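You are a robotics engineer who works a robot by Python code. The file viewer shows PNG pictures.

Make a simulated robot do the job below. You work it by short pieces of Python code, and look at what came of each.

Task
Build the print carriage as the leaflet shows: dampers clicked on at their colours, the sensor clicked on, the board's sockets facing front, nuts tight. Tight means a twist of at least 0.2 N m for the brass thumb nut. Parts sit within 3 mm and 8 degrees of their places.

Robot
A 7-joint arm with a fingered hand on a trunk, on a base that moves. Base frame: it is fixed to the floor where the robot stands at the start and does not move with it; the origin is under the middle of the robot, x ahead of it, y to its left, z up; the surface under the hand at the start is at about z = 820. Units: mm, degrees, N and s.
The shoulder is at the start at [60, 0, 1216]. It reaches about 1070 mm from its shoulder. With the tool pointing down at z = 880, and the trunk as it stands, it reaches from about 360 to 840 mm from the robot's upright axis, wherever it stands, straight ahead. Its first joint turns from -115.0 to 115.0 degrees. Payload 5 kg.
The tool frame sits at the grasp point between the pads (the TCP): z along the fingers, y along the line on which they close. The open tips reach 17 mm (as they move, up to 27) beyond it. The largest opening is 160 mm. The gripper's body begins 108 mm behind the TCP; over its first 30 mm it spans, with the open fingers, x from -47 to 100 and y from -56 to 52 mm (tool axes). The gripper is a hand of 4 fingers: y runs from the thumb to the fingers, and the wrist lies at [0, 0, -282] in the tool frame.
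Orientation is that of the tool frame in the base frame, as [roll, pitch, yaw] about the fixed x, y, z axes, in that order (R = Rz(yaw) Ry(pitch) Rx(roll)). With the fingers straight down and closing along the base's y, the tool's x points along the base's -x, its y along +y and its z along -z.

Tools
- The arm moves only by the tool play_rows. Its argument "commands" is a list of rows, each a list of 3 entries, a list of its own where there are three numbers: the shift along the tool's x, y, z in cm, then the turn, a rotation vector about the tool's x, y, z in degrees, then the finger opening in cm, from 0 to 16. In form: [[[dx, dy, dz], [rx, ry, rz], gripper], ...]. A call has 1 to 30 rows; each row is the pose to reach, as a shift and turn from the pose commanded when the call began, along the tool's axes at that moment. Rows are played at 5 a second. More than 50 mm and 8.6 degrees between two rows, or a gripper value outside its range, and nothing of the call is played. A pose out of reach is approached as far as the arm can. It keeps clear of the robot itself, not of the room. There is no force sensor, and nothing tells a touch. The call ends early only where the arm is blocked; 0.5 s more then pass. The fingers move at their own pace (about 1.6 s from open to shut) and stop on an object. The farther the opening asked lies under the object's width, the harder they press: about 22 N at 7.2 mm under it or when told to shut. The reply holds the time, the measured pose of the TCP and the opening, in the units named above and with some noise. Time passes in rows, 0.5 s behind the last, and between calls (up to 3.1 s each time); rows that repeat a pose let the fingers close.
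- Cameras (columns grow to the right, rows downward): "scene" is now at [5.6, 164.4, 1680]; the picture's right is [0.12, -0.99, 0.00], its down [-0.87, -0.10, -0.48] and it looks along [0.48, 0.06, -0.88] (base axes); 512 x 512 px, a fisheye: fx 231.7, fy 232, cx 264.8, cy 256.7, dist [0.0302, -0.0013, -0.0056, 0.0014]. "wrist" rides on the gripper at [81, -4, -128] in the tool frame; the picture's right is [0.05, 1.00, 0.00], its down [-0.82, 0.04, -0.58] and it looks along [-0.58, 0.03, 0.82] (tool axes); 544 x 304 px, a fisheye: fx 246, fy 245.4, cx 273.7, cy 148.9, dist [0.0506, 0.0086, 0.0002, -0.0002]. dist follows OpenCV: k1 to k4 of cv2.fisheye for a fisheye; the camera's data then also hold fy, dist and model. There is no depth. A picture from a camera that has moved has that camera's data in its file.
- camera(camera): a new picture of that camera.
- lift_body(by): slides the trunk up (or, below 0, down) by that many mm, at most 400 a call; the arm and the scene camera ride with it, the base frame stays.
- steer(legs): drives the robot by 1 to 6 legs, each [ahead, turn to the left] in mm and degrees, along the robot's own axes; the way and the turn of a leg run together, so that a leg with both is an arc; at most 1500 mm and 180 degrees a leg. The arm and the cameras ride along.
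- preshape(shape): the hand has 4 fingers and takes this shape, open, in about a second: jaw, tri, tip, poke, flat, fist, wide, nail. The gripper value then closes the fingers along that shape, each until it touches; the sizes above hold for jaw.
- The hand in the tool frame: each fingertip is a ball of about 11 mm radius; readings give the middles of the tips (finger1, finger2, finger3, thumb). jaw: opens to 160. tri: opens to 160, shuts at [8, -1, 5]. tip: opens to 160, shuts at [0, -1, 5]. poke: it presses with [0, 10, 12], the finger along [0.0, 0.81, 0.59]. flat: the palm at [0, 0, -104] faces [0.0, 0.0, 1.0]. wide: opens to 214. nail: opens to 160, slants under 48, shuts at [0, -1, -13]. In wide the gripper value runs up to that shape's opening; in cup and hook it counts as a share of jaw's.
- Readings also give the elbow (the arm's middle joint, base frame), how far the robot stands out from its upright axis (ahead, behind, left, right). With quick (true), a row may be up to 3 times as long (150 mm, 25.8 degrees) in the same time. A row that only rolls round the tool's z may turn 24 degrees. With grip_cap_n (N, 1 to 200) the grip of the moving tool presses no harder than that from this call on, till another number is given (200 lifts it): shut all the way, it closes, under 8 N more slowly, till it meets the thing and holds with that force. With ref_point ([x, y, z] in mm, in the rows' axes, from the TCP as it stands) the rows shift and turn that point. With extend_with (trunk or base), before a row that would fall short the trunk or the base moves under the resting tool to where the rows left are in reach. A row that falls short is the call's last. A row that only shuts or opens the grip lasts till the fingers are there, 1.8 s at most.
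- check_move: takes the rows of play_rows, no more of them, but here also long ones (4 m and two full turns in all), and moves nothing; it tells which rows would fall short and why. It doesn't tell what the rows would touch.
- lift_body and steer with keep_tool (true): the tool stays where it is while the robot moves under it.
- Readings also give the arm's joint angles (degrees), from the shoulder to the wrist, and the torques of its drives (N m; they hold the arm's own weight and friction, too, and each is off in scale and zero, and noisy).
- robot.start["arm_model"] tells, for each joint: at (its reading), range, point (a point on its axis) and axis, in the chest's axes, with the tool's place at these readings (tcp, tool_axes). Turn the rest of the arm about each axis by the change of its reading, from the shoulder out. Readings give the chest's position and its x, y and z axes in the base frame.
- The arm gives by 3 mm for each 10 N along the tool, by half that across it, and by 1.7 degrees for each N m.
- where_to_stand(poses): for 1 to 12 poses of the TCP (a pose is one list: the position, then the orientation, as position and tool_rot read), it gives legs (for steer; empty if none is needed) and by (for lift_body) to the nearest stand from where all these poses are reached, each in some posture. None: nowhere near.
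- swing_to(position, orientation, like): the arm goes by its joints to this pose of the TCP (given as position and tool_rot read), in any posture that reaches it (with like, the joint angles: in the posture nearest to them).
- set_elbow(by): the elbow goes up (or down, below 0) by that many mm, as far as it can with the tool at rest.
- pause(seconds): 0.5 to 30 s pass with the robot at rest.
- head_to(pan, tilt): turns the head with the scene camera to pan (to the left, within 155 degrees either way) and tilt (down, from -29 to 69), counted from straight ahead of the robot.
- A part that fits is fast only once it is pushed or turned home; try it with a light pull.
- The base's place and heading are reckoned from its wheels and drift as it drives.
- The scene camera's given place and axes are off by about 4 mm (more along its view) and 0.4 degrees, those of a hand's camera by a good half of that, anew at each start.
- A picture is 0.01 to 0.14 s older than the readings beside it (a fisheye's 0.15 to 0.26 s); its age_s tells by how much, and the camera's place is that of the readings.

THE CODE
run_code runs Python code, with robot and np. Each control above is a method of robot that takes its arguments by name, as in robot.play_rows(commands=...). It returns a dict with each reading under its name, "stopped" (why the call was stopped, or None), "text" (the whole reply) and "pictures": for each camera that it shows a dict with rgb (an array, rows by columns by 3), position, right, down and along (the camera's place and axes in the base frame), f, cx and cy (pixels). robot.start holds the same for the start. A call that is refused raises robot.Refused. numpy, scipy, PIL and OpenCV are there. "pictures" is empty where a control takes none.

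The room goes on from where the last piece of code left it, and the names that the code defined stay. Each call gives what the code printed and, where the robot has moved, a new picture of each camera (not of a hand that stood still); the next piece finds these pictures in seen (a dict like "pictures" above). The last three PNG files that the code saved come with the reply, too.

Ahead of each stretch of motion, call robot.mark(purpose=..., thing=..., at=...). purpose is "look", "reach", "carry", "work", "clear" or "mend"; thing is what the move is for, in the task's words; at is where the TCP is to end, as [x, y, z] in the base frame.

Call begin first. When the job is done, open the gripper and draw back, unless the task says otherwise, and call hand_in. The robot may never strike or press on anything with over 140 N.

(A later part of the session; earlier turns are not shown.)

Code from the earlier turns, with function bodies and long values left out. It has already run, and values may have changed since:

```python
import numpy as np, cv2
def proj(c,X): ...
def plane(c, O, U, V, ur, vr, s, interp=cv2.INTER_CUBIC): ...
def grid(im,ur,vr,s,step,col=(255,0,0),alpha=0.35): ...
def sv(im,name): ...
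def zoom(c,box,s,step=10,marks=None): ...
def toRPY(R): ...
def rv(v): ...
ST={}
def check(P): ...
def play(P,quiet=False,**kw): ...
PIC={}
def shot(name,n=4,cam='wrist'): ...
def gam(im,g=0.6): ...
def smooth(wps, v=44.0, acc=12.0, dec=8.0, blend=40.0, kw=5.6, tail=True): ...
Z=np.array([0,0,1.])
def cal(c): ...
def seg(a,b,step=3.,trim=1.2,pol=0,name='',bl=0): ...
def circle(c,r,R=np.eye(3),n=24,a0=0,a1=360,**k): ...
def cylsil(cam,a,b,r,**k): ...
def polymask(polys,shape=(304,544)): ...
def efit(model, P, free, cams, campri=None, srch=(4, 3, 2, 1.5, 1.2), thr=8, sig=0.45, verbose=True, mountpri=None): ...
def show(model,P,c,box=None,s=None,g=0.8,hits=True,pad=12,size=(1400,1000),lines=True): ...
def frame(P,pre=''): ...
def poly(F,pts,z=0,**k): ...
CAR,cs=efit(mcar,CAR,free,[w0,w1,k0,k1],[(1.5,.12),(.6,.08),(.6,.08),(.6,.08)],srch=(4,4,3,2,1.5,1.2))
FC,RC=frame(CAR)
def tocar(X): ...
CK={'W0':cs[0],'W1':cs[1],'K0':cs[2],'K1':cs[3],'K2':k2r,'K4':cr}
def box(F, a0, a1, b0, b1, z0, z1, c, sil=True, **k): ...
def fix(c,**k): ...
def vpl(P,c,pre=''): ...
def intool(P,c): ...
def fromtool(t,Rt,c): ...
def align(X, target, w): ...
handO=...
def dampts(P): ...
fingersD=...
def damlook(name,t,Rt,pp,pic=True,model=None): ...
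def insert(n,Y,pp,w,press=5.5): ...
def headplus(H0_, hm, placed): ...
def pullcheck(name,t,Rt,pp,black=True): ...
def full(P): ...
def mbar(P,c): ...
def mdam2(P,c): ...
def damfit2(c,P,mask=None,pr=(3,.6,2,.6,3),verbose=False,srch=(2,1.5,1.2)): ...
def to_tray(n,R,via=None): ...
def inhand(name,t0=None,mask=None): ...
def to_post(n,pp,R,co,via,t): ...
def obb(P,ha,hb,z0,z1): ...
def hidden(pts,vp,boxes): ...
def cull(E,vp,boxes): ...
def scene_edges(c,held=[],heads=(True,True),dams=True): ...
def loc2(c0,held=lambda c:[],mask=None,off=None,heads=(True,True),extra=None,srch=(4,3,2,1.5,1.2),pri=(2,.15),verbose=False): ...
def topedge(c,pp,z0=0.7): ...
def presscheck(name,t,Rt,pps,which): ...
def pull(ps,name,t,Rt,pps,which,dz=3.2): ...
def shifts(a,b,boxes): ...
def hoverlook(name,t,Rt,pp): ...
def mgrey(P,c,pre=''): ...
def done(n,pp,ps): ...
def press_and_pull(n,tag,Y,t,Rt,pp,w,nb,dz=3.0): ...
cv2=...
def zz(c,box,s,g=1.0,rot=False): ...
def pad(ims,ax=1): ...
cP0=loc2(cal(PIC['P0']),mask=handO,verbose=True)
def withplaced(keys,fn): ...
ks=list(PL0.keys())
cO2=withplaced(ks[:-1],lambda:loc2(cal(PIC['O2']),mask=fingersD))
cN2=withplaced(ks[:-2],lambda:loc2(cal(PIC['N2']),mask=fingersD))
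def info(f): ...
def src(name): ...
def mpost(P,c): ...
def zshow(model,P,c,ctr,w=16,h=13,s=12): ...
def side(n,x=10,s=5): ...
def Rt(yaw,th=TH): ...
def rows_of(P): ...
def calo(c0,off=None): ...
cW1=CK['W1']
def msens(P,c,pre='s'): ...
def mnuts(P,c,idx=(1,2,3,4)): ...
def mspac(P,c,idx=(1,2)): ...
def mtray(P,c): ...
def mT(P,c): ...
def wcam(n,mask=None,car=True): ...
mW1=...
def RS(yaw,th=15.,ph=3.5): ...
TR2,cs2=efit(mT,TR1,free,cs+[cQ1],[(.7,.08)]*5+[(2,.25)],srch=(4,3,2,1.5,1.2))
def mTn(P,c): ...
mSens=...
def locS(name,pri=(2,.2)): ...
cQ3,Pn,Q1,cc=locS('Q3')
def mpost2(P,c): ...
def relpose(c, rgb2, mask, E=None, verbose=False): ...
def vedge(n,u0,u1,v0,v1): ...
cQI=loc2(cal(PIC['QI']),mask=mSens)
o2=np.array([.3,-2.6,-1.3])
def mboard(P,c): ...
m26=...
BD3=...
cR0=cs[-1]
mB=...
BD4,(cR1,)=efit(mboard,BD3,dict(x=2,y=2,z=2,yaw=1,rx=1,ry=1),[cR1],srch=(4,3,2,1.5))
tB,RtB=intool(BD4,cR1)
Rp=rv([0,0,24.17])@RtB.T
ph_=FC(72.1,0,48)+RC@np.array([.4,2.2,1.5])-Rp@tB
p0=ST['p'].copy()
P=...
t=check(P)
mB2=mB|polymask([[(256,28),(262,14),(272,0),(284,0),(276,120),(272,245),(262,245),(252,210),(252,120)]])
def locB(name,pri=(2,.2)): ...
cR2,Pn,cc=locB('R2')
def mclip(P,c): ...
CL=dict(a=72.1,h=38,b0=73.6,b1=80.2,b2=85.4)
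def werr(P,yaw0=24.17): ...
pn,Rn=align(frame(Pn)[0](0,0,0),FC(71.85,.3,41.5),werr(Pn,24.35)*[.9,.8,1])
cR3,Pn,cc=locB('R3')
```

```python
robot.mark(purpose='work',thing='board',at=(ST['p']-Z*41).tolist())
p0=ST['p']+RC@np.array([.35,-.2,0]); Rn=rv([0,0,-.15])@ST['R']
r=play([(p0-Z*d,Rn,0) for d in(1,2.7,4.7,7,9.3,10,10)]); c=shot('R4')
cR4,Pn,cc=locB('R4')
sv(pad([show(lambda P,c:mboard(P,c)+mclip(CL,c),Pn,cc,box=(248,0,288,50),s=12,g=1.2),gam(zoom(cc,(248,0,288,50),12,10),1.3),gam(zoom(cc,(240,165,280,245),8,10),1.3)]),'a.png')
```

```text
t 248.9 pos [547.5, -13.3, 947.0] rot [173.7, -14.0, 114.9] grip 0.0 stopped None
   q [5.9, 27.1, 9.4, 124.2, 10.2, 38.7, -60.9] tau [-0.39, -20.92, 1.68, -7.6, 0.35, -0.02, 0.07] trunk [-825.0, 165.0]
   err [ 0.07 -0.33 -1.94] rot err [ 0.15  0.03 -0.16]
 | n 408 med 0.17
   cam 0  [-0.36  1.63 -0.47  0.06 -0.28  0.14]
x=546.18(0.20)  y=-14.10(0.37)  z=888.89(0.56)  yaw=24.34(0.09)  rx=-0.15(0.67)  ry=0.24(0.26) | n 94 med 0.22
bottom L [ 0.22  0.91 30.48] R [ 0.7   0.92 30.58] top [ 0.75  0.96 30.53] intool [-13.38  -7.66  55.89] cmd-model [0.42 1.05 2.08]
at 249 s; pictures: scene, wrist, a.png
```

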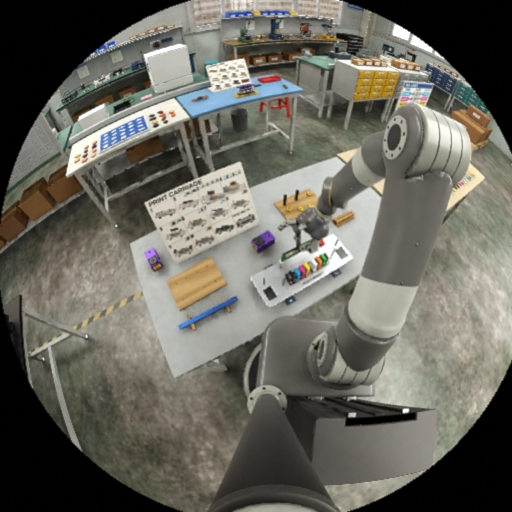

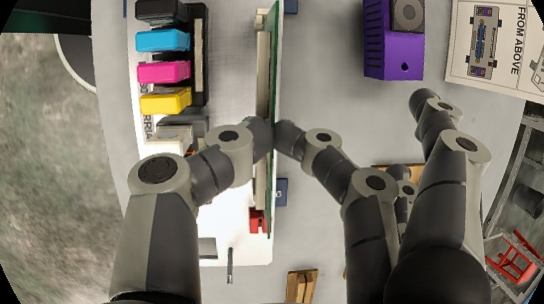

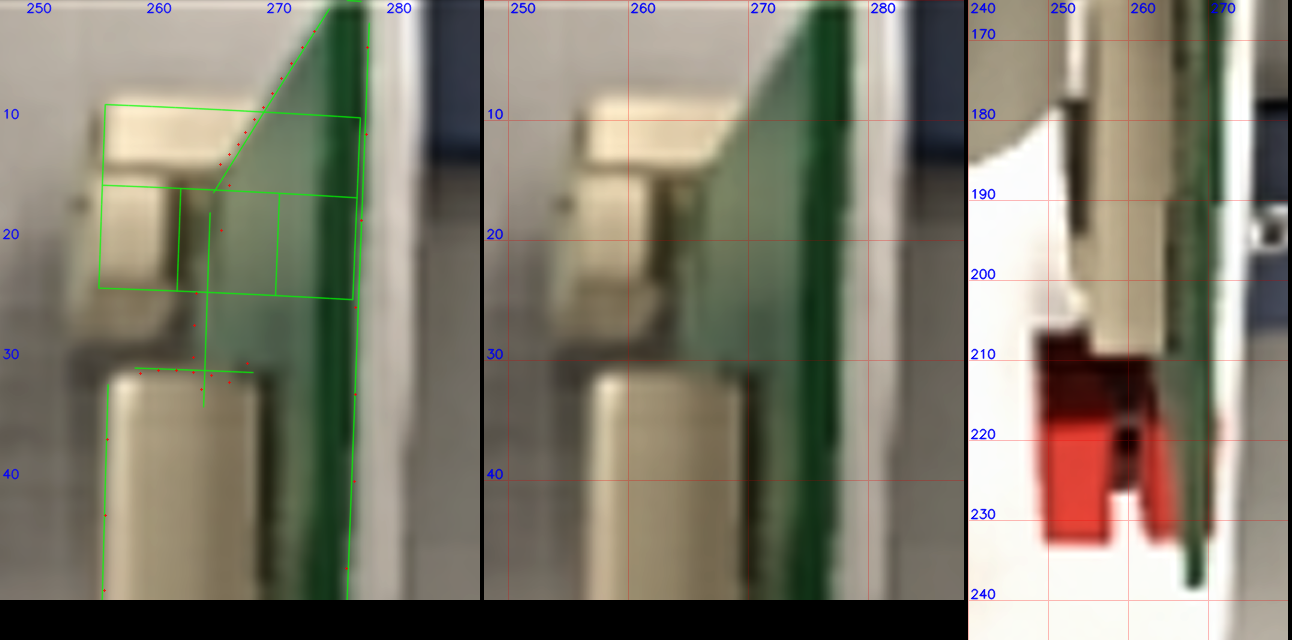

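```python
p1=ST['p']+RC@np.array([-.6,-.5,0])
r=play([(p1-Z*d,Rn,0) for d in(2,6,11,16,21,25,28,30.3,31.8,32.3)]); print(r['fingertips']); c=shot('R5')
cR5,Pn,cc=locB('R5')
sv(pad([show(lambda P,c:mboard(P,c)+mclip(CL,c),Pn,cc,box=(235,0,300,265),s=4,g=1.2),zoom(cc,(180,0,360,265),4,20)]),'a.png')
```

```text
t 251.0 pos [547.3, -14.4, 919.3] rot [173.6, -14.0, 115.1] grip 0.0 stopped None
   q [6.6, 31.0, 10.0, 124.1, 11.9, 34.3, -61.4] tau [-0.73, -18.17, 0.05, -6.04, -0.14, -0.57, 0.06] trunk [-825.0, 165.0]
   err [ 0.21 -0.73  2.66] rot err [ 0.19 -0.06  0.01]
[[31.2, 94.0, 4.3], [-0.4, 6.4, 5.5], [-29.8, 95.5, 3.6], [-0.5, -11.1, 2.9]]
 | n 389 med 0.19
   cam 0  [-0.48  1.13  1.17  0.05 -0.29  0.11]
x=545.72(0.18)  y=-15.43(0.34)  z=860.59(0.51)  yaw=24.15(0.08)  rx=-1.04(0.62)  ry=0.07(0.24) | n 88 med 0.14
bottom L [-0.48 -0.13  0.93] R [-0.54 -0.1   3.51] top [0.   0.85 2.21] intool [-13.42  -7.78  55.91] cmd-model [ 0.75  1.53 -1.96]
at 251 s; pictures: scene, wrist, a.png
```

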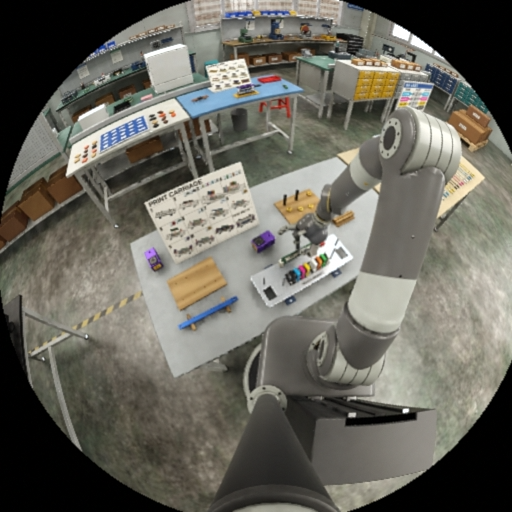

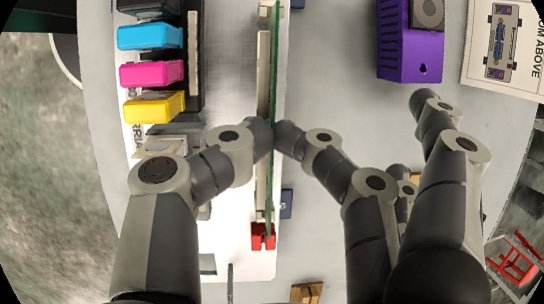

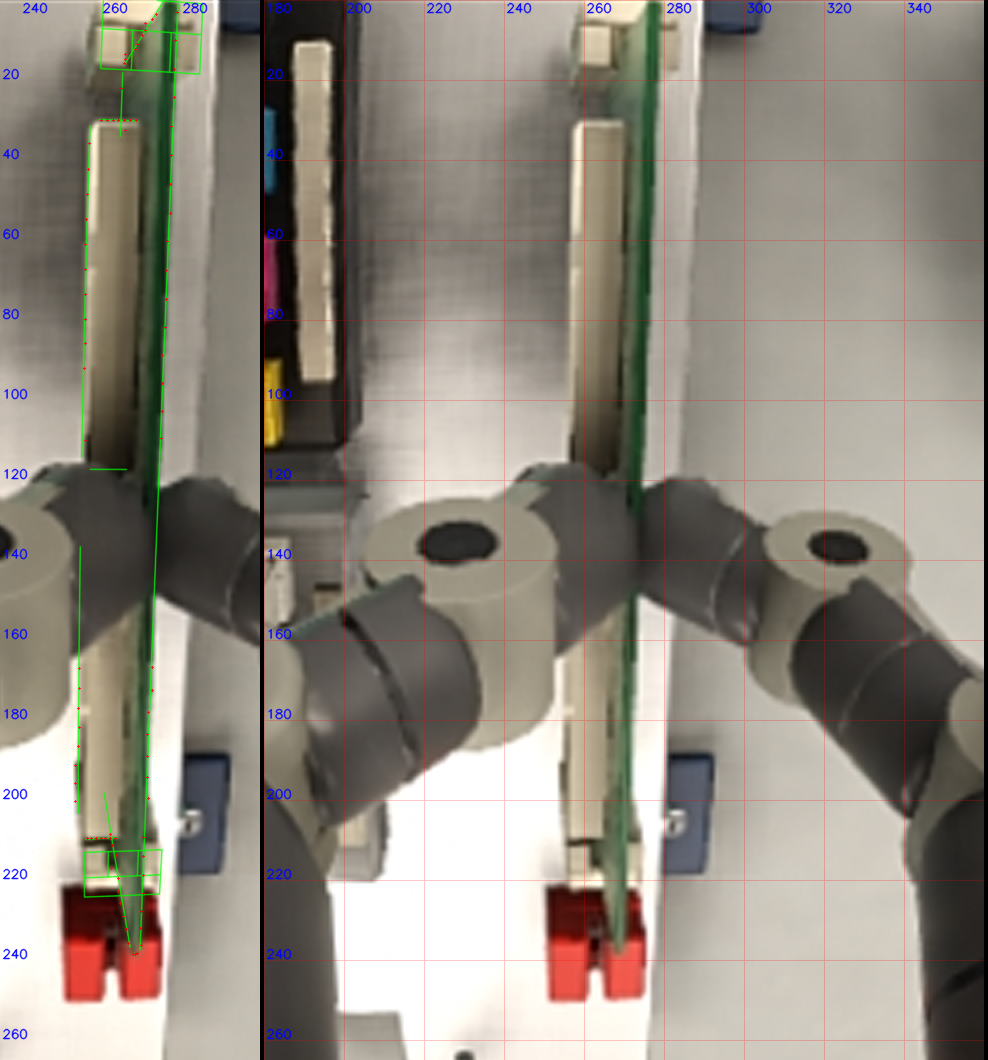

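```python
ims=[]
for c,b in [(CK['K2'],-73.6),(CK['K4'],-73.6),(CK['K1'],-73.6),(cR2,74.3),(cO2,74.3),(cP0,74.3)]:
    ims.append(grid(gam(plane(c,FC(0,b,0),RC[:,0],Z,(58,88),(45,-10),8),1.0),(58,88),(45,-10),8,5,alpha=.15))
sv(pad(ims),'a.png')
print(relpose(cR4,PIC['R5']['rgb'],mB2) if False else '', tocar(cR4['fp']),tocar(cR5['fp']))
```

```text
[73.75  0.38 88.49] [72.82 -0.6  60.23]
at 251 s; pictures: a.png
```

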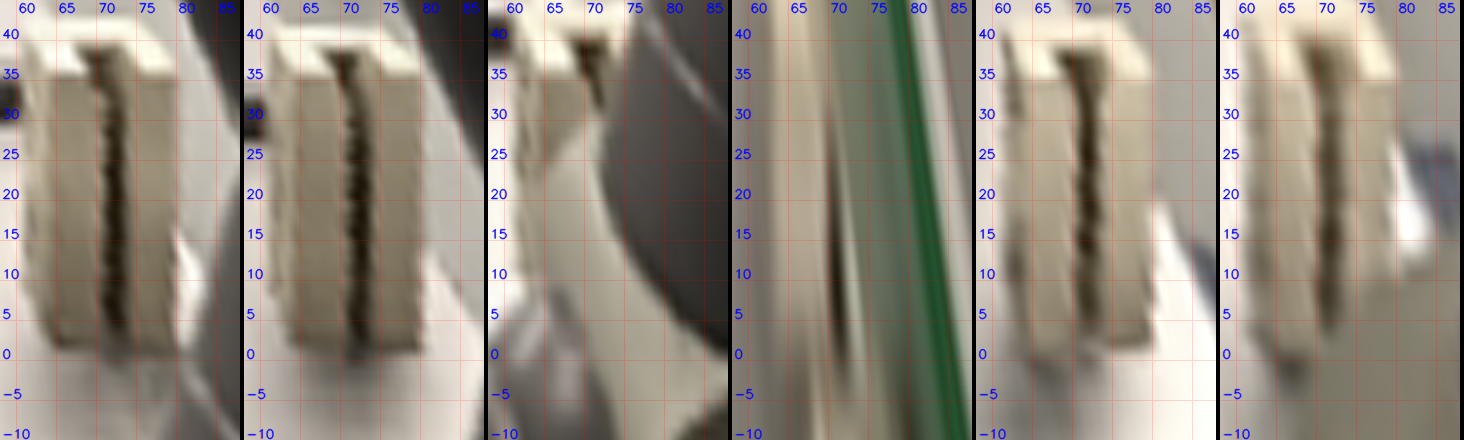

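```python
pb=ST['p'].copy()
dn2=-Z+RC@np.array([.05,.12,0])
r=play([(pb+dn2*d,Rn,0) for d in(1.8,3,3)]); print(r['fingertips']); c=shot('R6')
print(relpose(cR5,PIC['R6']['rgb'],mB2))
cR6,Pn,cc=locB('R6')
```

```text
t 251.7 pos [548.3, -14.6, 919.2] rot [173.5, -14.0, 115.1] grip 0.0 stopped None
   q [6.7, 31.1, 10.0, 124.1, 12.0, 34.1, -61.5] tau [-0.21, -15.54, -1.2, -3.92, -0.5, -1.03, 0.08] trunk [-825.0, 165.0]
   err [ 1.22 -1.32  5.56] rot err [ 0.23 -0.15 -0.01]
[[31.2, 94.0, 4.3], [0.4, 7.7, 4.6], [-29.8, 95.5, 3.6], [-0.5, -11.1, 2.9]]
(array([ 0.26,  0.07, -0.64]), array([-0.06, -0.24, -0.  ]), 331, np.float64(0.13286524673478267))
 | n 387 med 0.2
   cam 0  [-0.52  1.4   1.19 -0.01 -0.39  0.1 ]
x=545.77(0.19)  y=-15.63(0.34)  z=860.24(0.51)  yaw=24.21(0.08)  rx=-1.68(0.62)  ry=0.61(0.25) | n 89 med 0.16
bottom L [-0.62 -0.34  0.08] R [-0.47 -0.3   3.67] top [0.76 1.03 1.84] intool [-13.56  -8.29  55.36] cmd-model [ 0.52  1.76 -4.17]
at 252 s; pictures: scene, wrist
```

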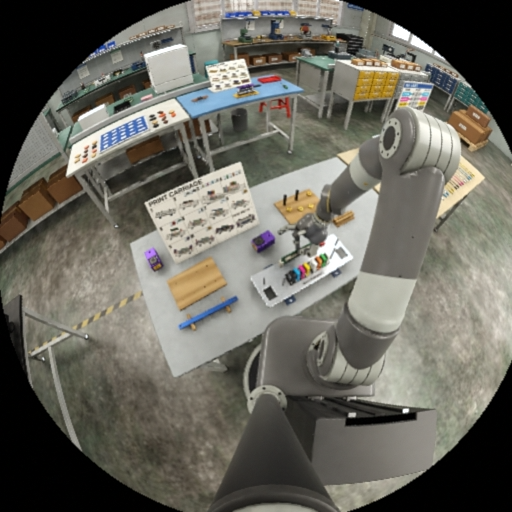

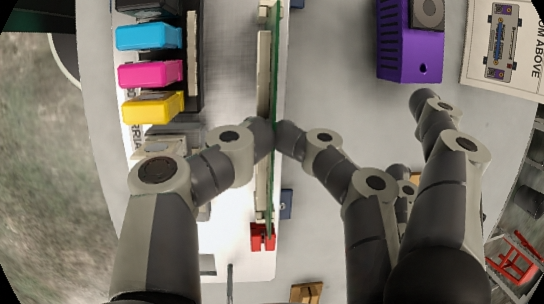

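```python
pseatB=pb+Z*3.5
robot.mark(purpose='clear',thing='board',at=(pseatB+Z*35).tolist())
play([(pb+Z*1,Rn,0),(pseatB,Rn,0),(pseatB,Rn,26),(pseatB,Rn,26)],quiet=True)
def RSp(psi): return RS(psi,14,4)
CPS=np.array([0,-1.9,4.3])
sp1=np.array([857.5,-5.5,898.]); R1_=RSp(10); pg1=sp1-Z*7.5-R1_@CPS; print(pg1)
robot.mark(purpose='reach',thing='spacer',at=pg1.tolist())
P=smooth([(pseatB+Z*42,Rn,28,None,22),(pg1+Z*38+np.array([-25,0,0]),R1_,34,None,25),(pg1+Z*28,R1_,34)])
t=check(P); print(len(P),t)
if t.startswith('every'):
    r=play(P); c=shot('T0'); s=shot('S8',cam='scene'); sv(zoom(c,(120,0,420,304),3.6,20),'a.png'); sv(zoom(s,(240,190,370,320),7,20),'b.png')
```

```text
[859.26  -6.25 894.79]
14 every row is in reach

t 257.0 pos [859.6, -8.5, 923.0] rot [175.8, -14.1, 101.1] grip 31.3 stopped None
   q [-7.2, 65.2, -0.2, 52.4, -4.0, 74.3, -44.0] tau [0.27, -34.33, 0.6, -11.76, 0.47, -0.13, 0.06] trunk [-825.0, 165.0]
   err [ 0.34 -2.25  0.21] rot err [ 0.15 -0.05  0.08]
at 257 s; pictures: scene, wrist, a.png, b.png
```

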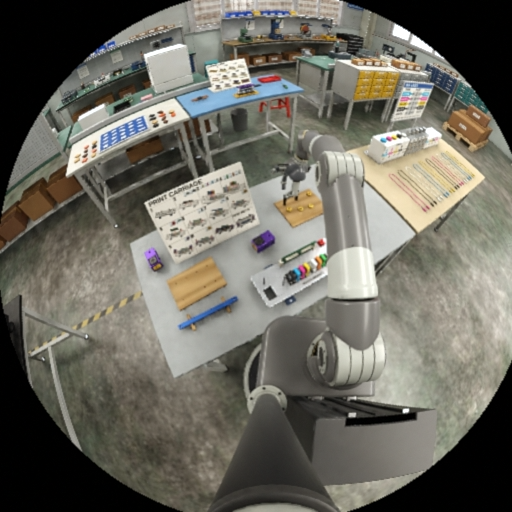

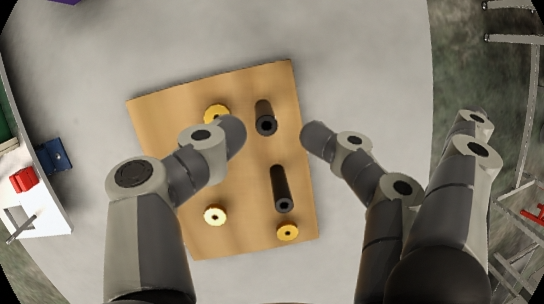

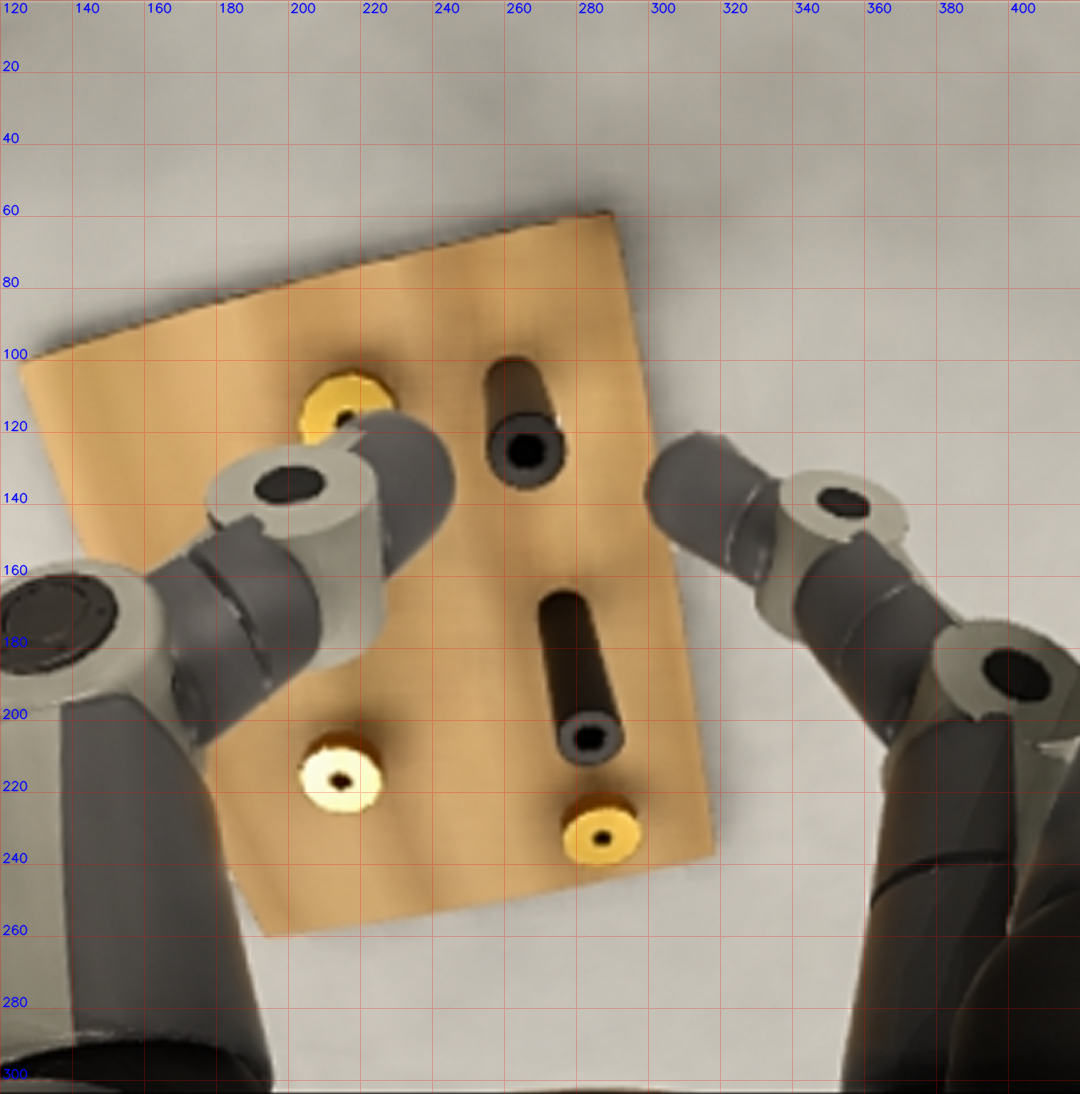

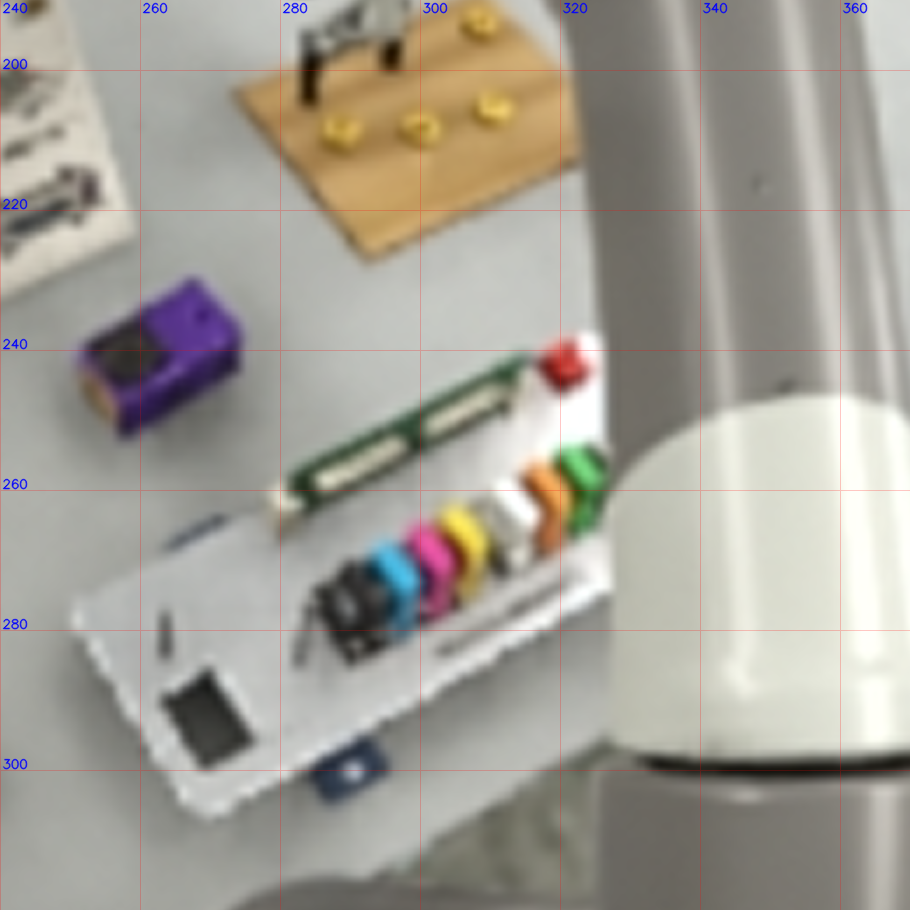

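```python
def mtray(P,c):
    F,R=frame(dict(x=P['tx'],y=P['ty'],z=P['tz'],yaw=P['tyaw']))
    return box(F,-P['tla'],P['tla'],-P['tlb'],P['tlb'],-P.get('tt',8),0,c,sil=True,step=6,trim=4,name='tray')
def mnuts(P,c,idx=(1,2,3,4)):
    E=[]
    for i in idx:
        o=np.array([P['n%dx'%i],P['n%dy'%i],P['nz']]); d=c['position']-o; az=np.degrees(np.arctan2(d[1],d[0]))
        E+=[circle(o,P['nhr'],n=14,name='nh',bl=0)]
        if np.hypot(d[0],d[1])>0.12*d[2]: E+=[circle(o,P['nr'],n=20,a0=az+100,a1=az+260,name='ntop')]
    return E
def mT2(P,c): return mnuts(P,c,c.get('nuts',(1,2,3,4)))+mspac(P,c,c.get('sps',(1,2)))+mtray(P,c)
m31=polymask([[(85,304),(100,170),(150,150),(176,135),(180,120),(218,110),(240,112),(250,135),(242,160),(229,190),(183,208),(192,304)],[(295,135),(310,116),(378,132),(410,160),(450,100),(490,100),(520,150),(500,304),(345,304),(355,210),(325,175)]])
cams=[dict(calo(PIC[n],o2),mask=m,name=n) for n,m in[('Q0',handO),('Q1',handO),('R0',m26),('T0',m31)]]+[dict(fix(cQ3,mask=mSens),name='Q3'),dict(fix(cW1,mask=mW1),name='W1')]
T3=dict(TR2,tz=829,nz=842.5,pz=894.5,tt=8,n1y=-24.5,n2y=-80.5,n3y=-135.7,n4y=-144.3,n4x=915,p1y=-8.5,p2y=-72.7,p2x=886.5,ty=-93.5,tla=84.5,tlb=109.7)
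fr={k:3 for k in T3 if k[0]!='s' and k!='nt'}; fr.update(nr=1,nhr=.5,phr=.5,pr=.7,tyaw=1)
T4,cs=efit(mT2,T3,fr,cams,[(.9,.15)]*4+[(.6,.1),(1.5,.15)],srch=(5,4,3,2,1.5,1.2))
cT0=cs[3]; print(ST['p']-cT0['fp'])
sv(show(mT2,T4,cT0,box=(120,50,330,270),s=4.8),'a.png')
sv(pad([gam(zoom(cT0,(195,195,235,235),12,10),.8),gam(zoom(cT0,(268,212,308,252),12,10),.8),gam(zoom(PIC['G1'],(440,100,480,140),12,10),.8)]),'b.png')
```

```text
n1x=816.62(0.56)  n1y=-24.40(0.51)  n2x=815.96(0.45)  n2y=-80.98(0.43)  n3x=828.78(0.44)  n3y=-135.64(0.38)  n4x=914.43(0.58)  n4y=-144.14(0.41)  nz=844.30(0.63)  nr=12.31(0.09)  nhr=3.16(0.07)  p1x=857.02(0.49)  p1y=-8.98(0.42)  p2x=885.73(0.51)  p2y=-72.96(0.38)  pz=895.64(0.53)  pr=7.78(0.04)  phr=3.59(0.07)  tz=830.37(0.65)  tx=840.02(0.45)  ty=-93.51(0.37)  tyaw=24.20(0.07)  tla=84.55(0.21)  tlb=109.78(0.25)  tt=0.98(0.51) | n 1380 med 0.14
   cam 0 Q0 [ 0.08 -0.23 -0.07 -0.1  -0.04 -0.03]
   cam 1 Q1 [ 0.25  0.61  0.03 -0.04 -0.07  0.05]
   cam 2 R0 [-0.39  0.08 -0.68 -0.05  0.03 -0.05]
   cam 3 T0 [ 0.22  1.32 -0.38 -0.22 -0.16  0.02]
   cam 4 Q3 [ 0.28 -0.71  0.17 -0.01 -0.04 -0.1 ]
   cam 5 W1 [-0.48 -0.29  0.95 -0.02 -0.03  0.02]
[-0.82  2.53  2.13]
at 257 s; pictures: a.png, b.png
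```

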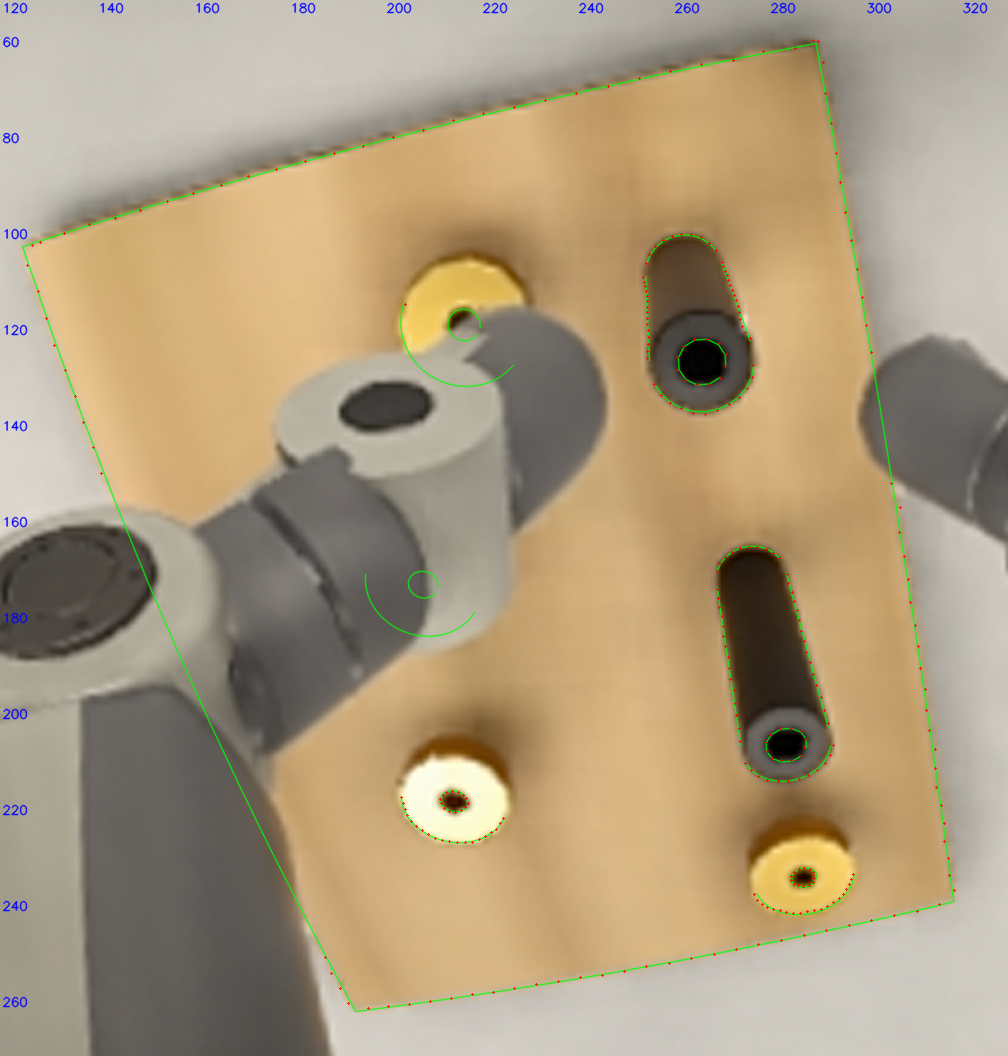

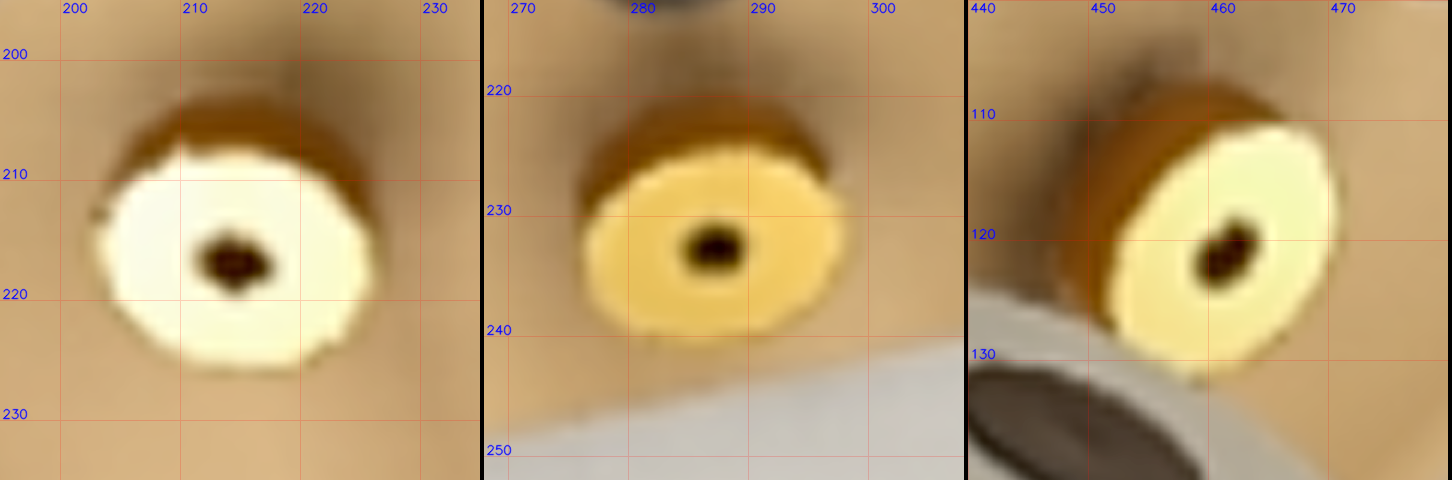

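```python
co=ST['p']-cT0['fp']
pg1=np.array([T4['p1x'],T4['p1y'],T4['pz']-8])+co-R1_@CPS; print(pg1)
P=smooth([(pg1,R1_,27)],v=14,tail=False)
r=play(P+[(pg1,R1_,5)]); print(r['fingertips'])
c=shot('T1')
def mspH(P,c):
    F,R=frame(P); d=vpl(P,c); az=np.degrees(np.arctan2(d[1],d[0])); L=P['L']; r_=P['r']
    return cylsil(c,F(0,0,1.5),F(0,0,L-16),r_,step=2,name='cyl')+[circle(F(0,0,L),r_,R,n=10,a0=az+130,a1=az+230,name='ptop'),circle(F(0,0,L),r_,R,n=10,a0=az-50,a1=az+50,name='ptop2'),circle(F(0,0,0),r_,R,n=14,a0=az-75,a1=az+75,name='pbot'),circle(F(0,0,L),P['hr'],R,n=16,name='ph')]
mSp=polymask([[(85,304),(108,200),(112,172),(155,150),(190,135),(195,120),(232,112),(250,116),(260,128),(260,146),(245,165),(240,190),(195,212),(198,304)],[(286,130),(296,117),(345,126),(400,165),(410,92),(450,84),(510,150),(500,304),(340,304),(343,205),(310,172),(286,148)]])
cT1=calo(PIC['T1'],cT0['position']-cal(PIC['T0'])['position']); cT1.update(mask=mSp|polymask([[(255,95),(288,95),(288,155),(255,155)]]),sps=(2,))
_,(cT1,)=efit(mT2,T4,{},[cT1],[(1,.15)],srch=(3,2,1.5))
S0=dict(x=T4['p1x'],y=T4['p1y'],z=T4['tz']+1,yaw=0,rx=0,ry=0,L=T4['pz']-T4['tz'],r=T4['pr'],hr=T4['phr'])
S1_,(cc,)=efit(mspH,S0,dict(x=2,y=2,z=1.5,rx=2,ry=2),[fix(cT1,mask=mSp)],srch=(3,2,1.5,1.2),thr=5)
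tP,RtP=intool(S1_,cT1); print(tP)
sv(pad([zoom(cT1,(180,60,360,250),4.3,20),show(mspH,S1_,cc,box=(245,90,300,160),s=11.6,g=.6)]),'a.png')
```

```text
[857.96  -7.19 894.06]
t 259.4 pos [858.3, -9.2, 893.5] rot [175.8, -14.1, 101.1] grip 12.6 stopped None
   q [-6.9, 67.6, 0.2, 52.2, -3.2, 71.7, -43.8] tau [-0.46, -34.86, 0.17, -11.5, 0.49, -0.19, 0.05] trunk [-825.0, 165.0]
   err [ 0.34 -2.01 -0.56] rot err [ 0.15 -0.05  0.08]
[[29.7, 105.1, -0.1], [0.6, 14.3, 4.7], [-30.1, 108.8, -3.0], [0.0, -17.4, 3.0]]
 | n 223 med 0.13
   cam 0  [ 1.24 -1.15 -0.5  -0.19 -0.19 -0.08]
x=857.28(0.17)  y=-8.62(0.23)  z=833.50(1.01)  rx=-0.02(0.23)  ry=1.47(0.19) | n 81 med 0.14
[-11.26  -5.99  56.44]
at 259 s; pictures: scene, wrist, a.png
```

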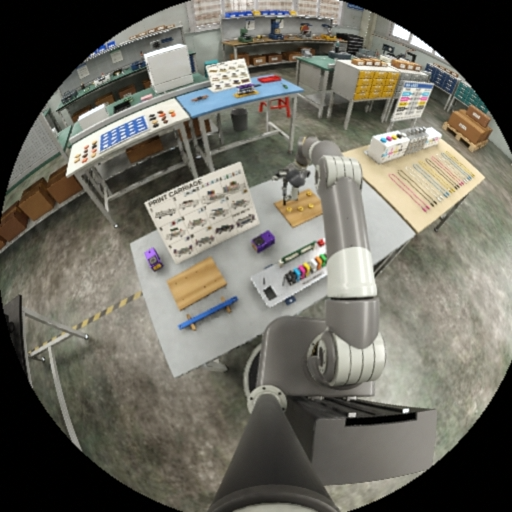

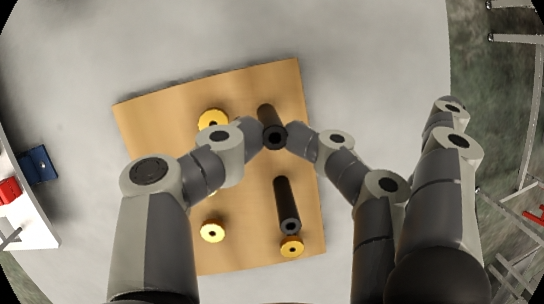

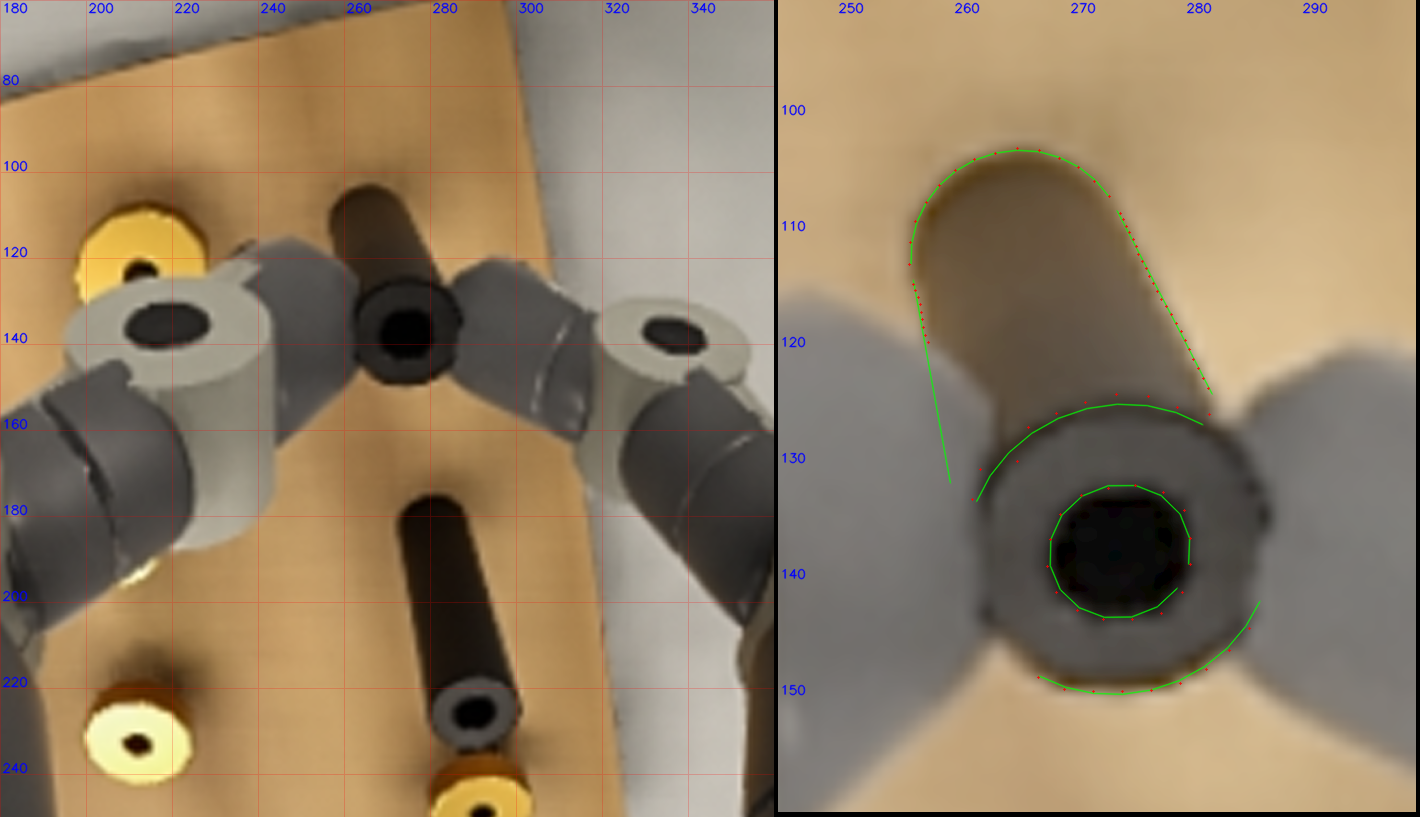

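```python
STUD=dict(La=-3.6,Lb=115.8,Ra=-3.6,Rb=-115.8,h=86,la=36.3,lb=176,ra=36.3,rb=-176,lh=57,r=2.8)
def mstud(P,c):
    E=[]
    for k,hh in(('L','h'),('R','h'),('l','lh'),('r','lh')):
        if k not in c.get('studs','LRlr'): continue
        a,b,h=P[k+'a'],P[k+'b'],P[hh]; d=c['position']-FC(a,b,h); az=np.degrees(np.arctan2(d[1],d[0]))
        if np.hypot(*d[:2])<25: continue
        E+=cylsil(c,FC(a,b,2),FC(a,b,h-14),P['r'],step=4,name='st')+[circle(FC(a,b,0),P['r'],n=6,a0=az-50,a1=az+50,name='foot')]
    return E
cD=[]
for n,keys in[('D5',[]),('E2',ks[:1]),('E3',ks[:1]),('F2',ks[:2]),('I2',ks[:3]),('I3',ks[:3])]:
    c=withplaced(keys,lambda:loc2(cal(PIC[n]),held=lambda c:[(c['fp']-Z*10,RC,np.array([17,9,26.]))],mask=fingersD)); c['name']=n; cD.append(c)
def szoom(c,a,b,h,w=12,s=10,g=1.0):
    u=proj(c,FC(a,b,h-4)); 
    if not(w<u[0]<544-w and w<u[1]<304-w): return None
    u=u.astype(int); m=lambda P,cc:[circle(FC(a,b,h),2.8,n=24),seg(FC(a,b,h),FC(a,b,h-20))]
    im=show(m,{},c,box=(u[0]-w,u[1]-w,u[0]+w,u[1]+w),s=s,g=g,hits=False); cv2.putText(im,str(np.round(tocar(c['position'])).astype(int)),(20,230),0,.55,(255,0,0),2); return im
rows=[]
for (a,b,h) in[(-3.6,115.8,86),(-3.6,-115.8,86),(36.3,-176,57),(36.3,176,57)]:
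    ims=[i for i in [szoom(c,a,b,h) for c in [cQ3,cQI,cP0,cO2,cN2,CK['K0'],CK['K1'],cR2]+cD] if i is not None]; rows.append(pad(ims[:6]))
sv(pad(rows,0),'a.png')
```

```text
at 259 s; pictures: a.png
```

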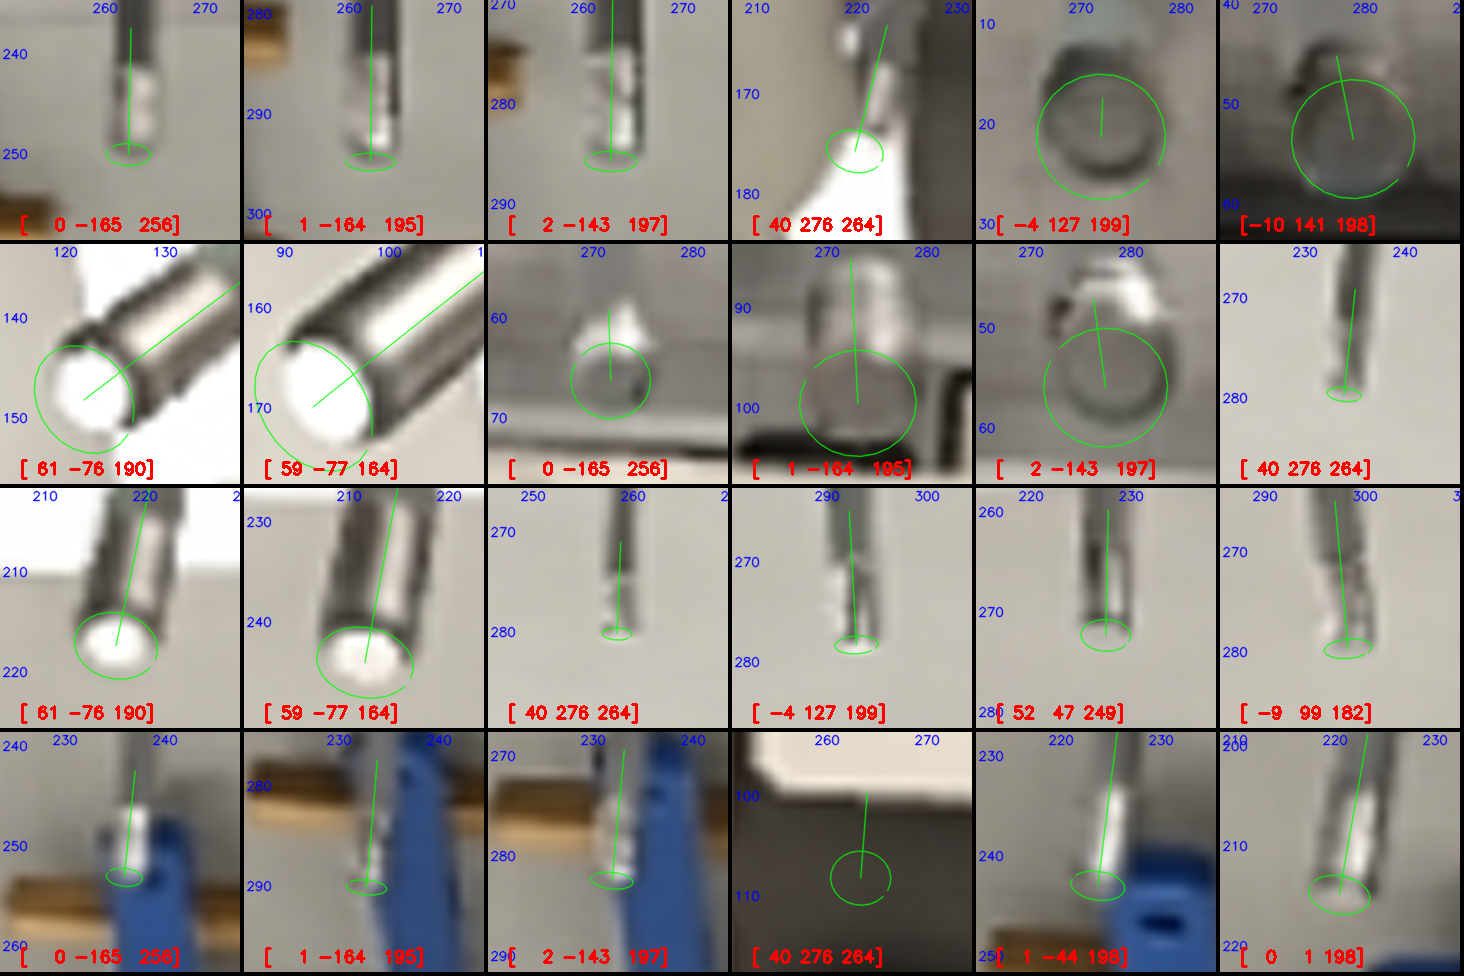

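```python
def upright(Rtool,Rt_):
    # smallest turn of the tool that makes the held part's z vertical
    zz_=Rtool@Rt_[:,2]; w=np.cross(zz_,Z); return rv(np.degrees(w))@Rtool
SL=np.array([-3.65,116.2]); SR=np.array([-3.6,-116.1])
Rp=upright(RSp(30),RtP); ph_=FC(*SL,95)+RC@np.array([.8,1.8,1.6])-Rp@tP; print(ph_,toRPY(Rp))
robot.mark(purpose='carry',thing='spacer',at=(ph_-Z*95).tolist())
p0=ST['p'].copy()
P=smooth([(p0+Z*70,ST['R'],5,None,55),(ph_+Z*14+np.array([90,-14,0]),Rp,5,None,70),(ph_,Rp,5)])
t=check(P); print(len(P),t)
def locP(name,S,pri=(2,.2)):
    c=loc2(cal(PIC[name]),mask=mSp|polymask([[(252,100),(275,100),(288,135),(288,153),(258,153)]]),verbose=True,pri=pri)
    P0=dict(S0,**fromtool(tP,RtP,c))
    Pn,(cc,)=efit(mspH,P0,dict(x=2,y=2,z=.8,rx=2,ry=2),[fix(c,mask=mSp)],srch=(3,2,1.5,1.2),thr=5)
    F,R_=frame(Pn); print('bottom',tocar(F(0,0,0))-[*S,0],'top',tocar(F(0,0,Pn['L']))-[*S,0],'intool',intool(Pn,c)[0],'cmd-model',RC.T@(ST['p']-c['fp']))
    return c,Pn,cc
if t.startswith('every'):
    r=play(P+[P[-1]]); print(r['fingertips']); c=shot('T2'); cT2,Pn,cc=locP('T2',SL)
    sv(pad([show(lambda P,c:cT2['E'],CAR,cT2,box=(150,0,390,304),s=3),show(lambda P,c:mspH(P,c)+cylsil(c,FC(*SL,0),FC(*SL,86),2.8),Pn,cc,box=(240,70,300,160),s=10,g=.6)]),'a.png')
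```

```text
[ 430.83   59.93 1012.78] [174.14 -13.56 121.41]
18 every row is in reach

t 263.4 pos [432.0, 58.7, 1010.8] rot [174.1, -13.4, 121.2] grip 12.5 stopped None
   q [-0.7, 6.0, 12.2, 142.2, 12.4, 41.7, -59.8] tau [-1.15, -12.16, 0.85, -7.32, 0.3, 0.0, 0.06] trunk [-825.0, 165.0]
   err [ 1.17 -1.23 -1.98] rot err [-0.12 -0.11 -0.22]
[[30.2, 102.0, 2.5], [0.6, 14.3, 4.7], [-30.1, 94.9, 3.9], [0.0, -17.4, 3.0]]
 | n 570 med 0.24
   cam 0  [-0.51  1.58 -0.67 -0.13 -0.33 -0.02]
x=430.71(0.21)  y=60.22(0.17)  z=952.82(0.68)  rx=-0.26(0.18)  ry=-0.95(0.19) | n 82 med 0.13
bottom [ 1.29 -0.2  94.46] top [  0.42   0.51 159.72] intool [-11.32  -5.34  55.79] cmd-model [0.34 1.56 2.82]
at 263 s; pictures: scene, wrist, a.png
```

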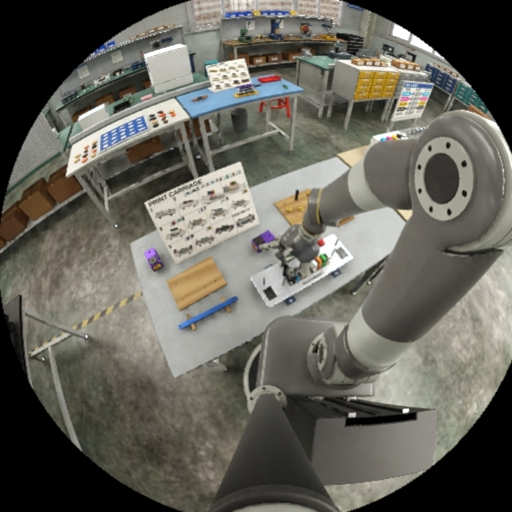

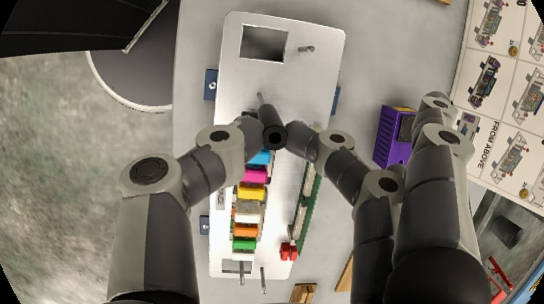

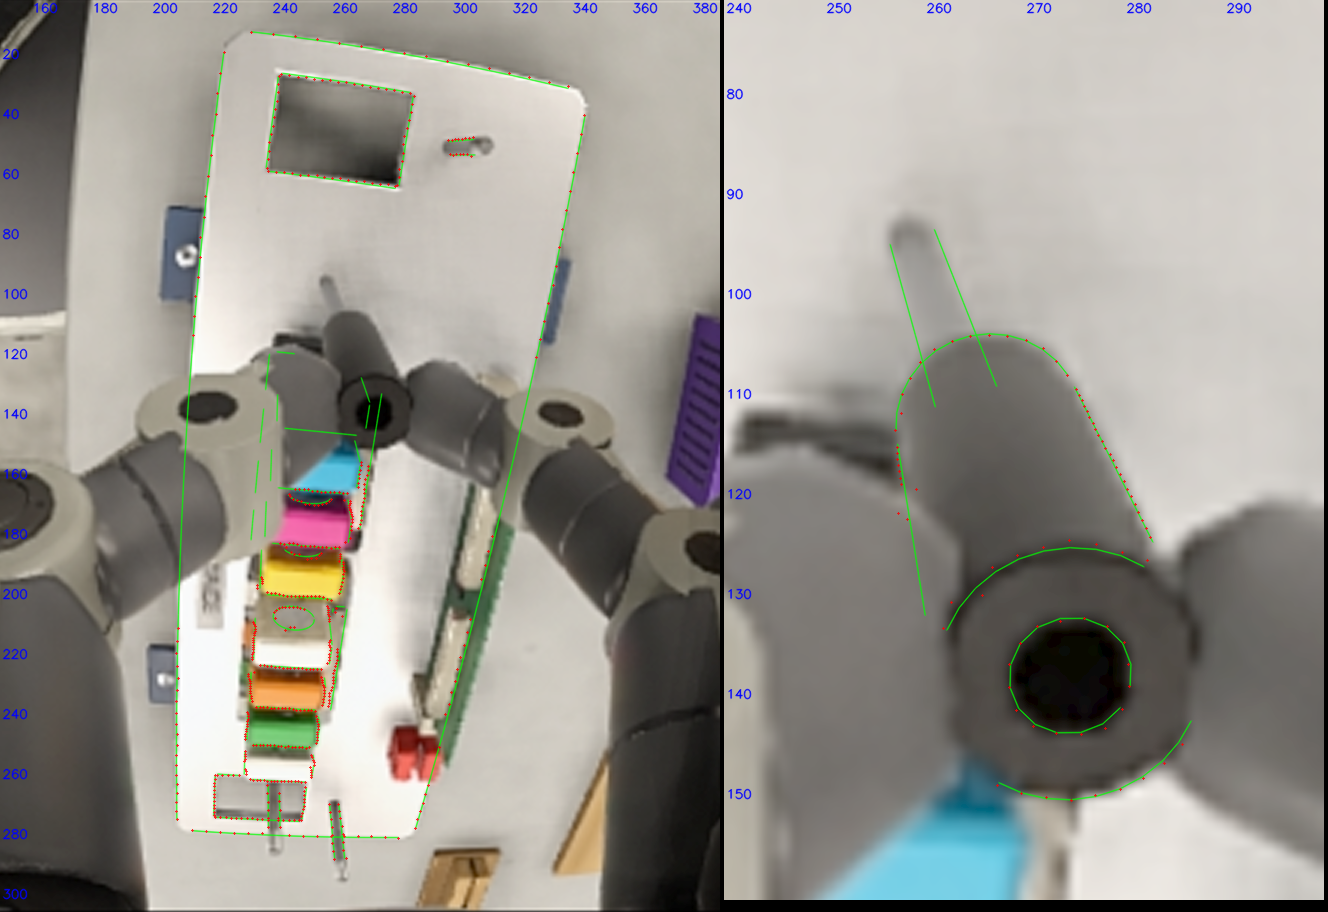

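```python
def tilterr(P): 
    zz_=frame(P)[1][:,2]; return RC.T@np.degrees(np.cross(Z,zz_))
align.co=ST['p']-cT2['fp']; print(tilterr(Pn))
pn,Rn=align(frame(Pn)[0](0,0,0),FC(SL[0]-.15,SL[1],88.5),tilterr(Pn)*.9)
robot.mark(purpose='work',thing='spacer',at=(pn-Z*88).tolist())
r=play(smooth([(pn+Z*1.5,Rn,5,5,1),(pn-Z*10,Rn,5,2.5)])); c=shot('T3'); cT3,Pn,cc=locP('T3',SL)
sv(show(lambda P,c:mspH(P,c)+cylsil(c,FC(*SL,0),FC(*SL,86),2.8),Pn,cc,box=(240,70,300,160),s=10,g=.6),'a.png')
```

```text
[-0.62 -0.77  0.  ]
t 265.1 pos [429.8, 58.3, 996.4] rot [174.6, -13.7, 121.0] grip 12.5 stopped None
   q [-0.7, 8.7, 12.3, 142.4, 13.6, 39.1, -60.0] tau [0.06, -13.3, 0.04, -6.89, 0.21, 0.08, 0.09] trunk [-825.0, 165.0]
   err [-0.49 -1.   -0.4 ] rot err [-0.34 -0.4  -0.3 ]
 | n 618 med 0.26
   cam 0  [ 0.06  1.48 -0.48 -0.13 -0.35  0.02]
x=429.61(0.20)  y=60.03(0.17)  z=937.67(0.68)  rx=-0.11(0.18)  ry=-0.57(0.19) | n 85 med 0.12
bottom [ 0.21  0.08 79.31] top [ -0.33   0.46 144.57] intool [-11.39  -5.2   55.9 ] cmd-model [0.37 1.21 1.89]
at 265 s; pictures: scene, wrist, a.png
```

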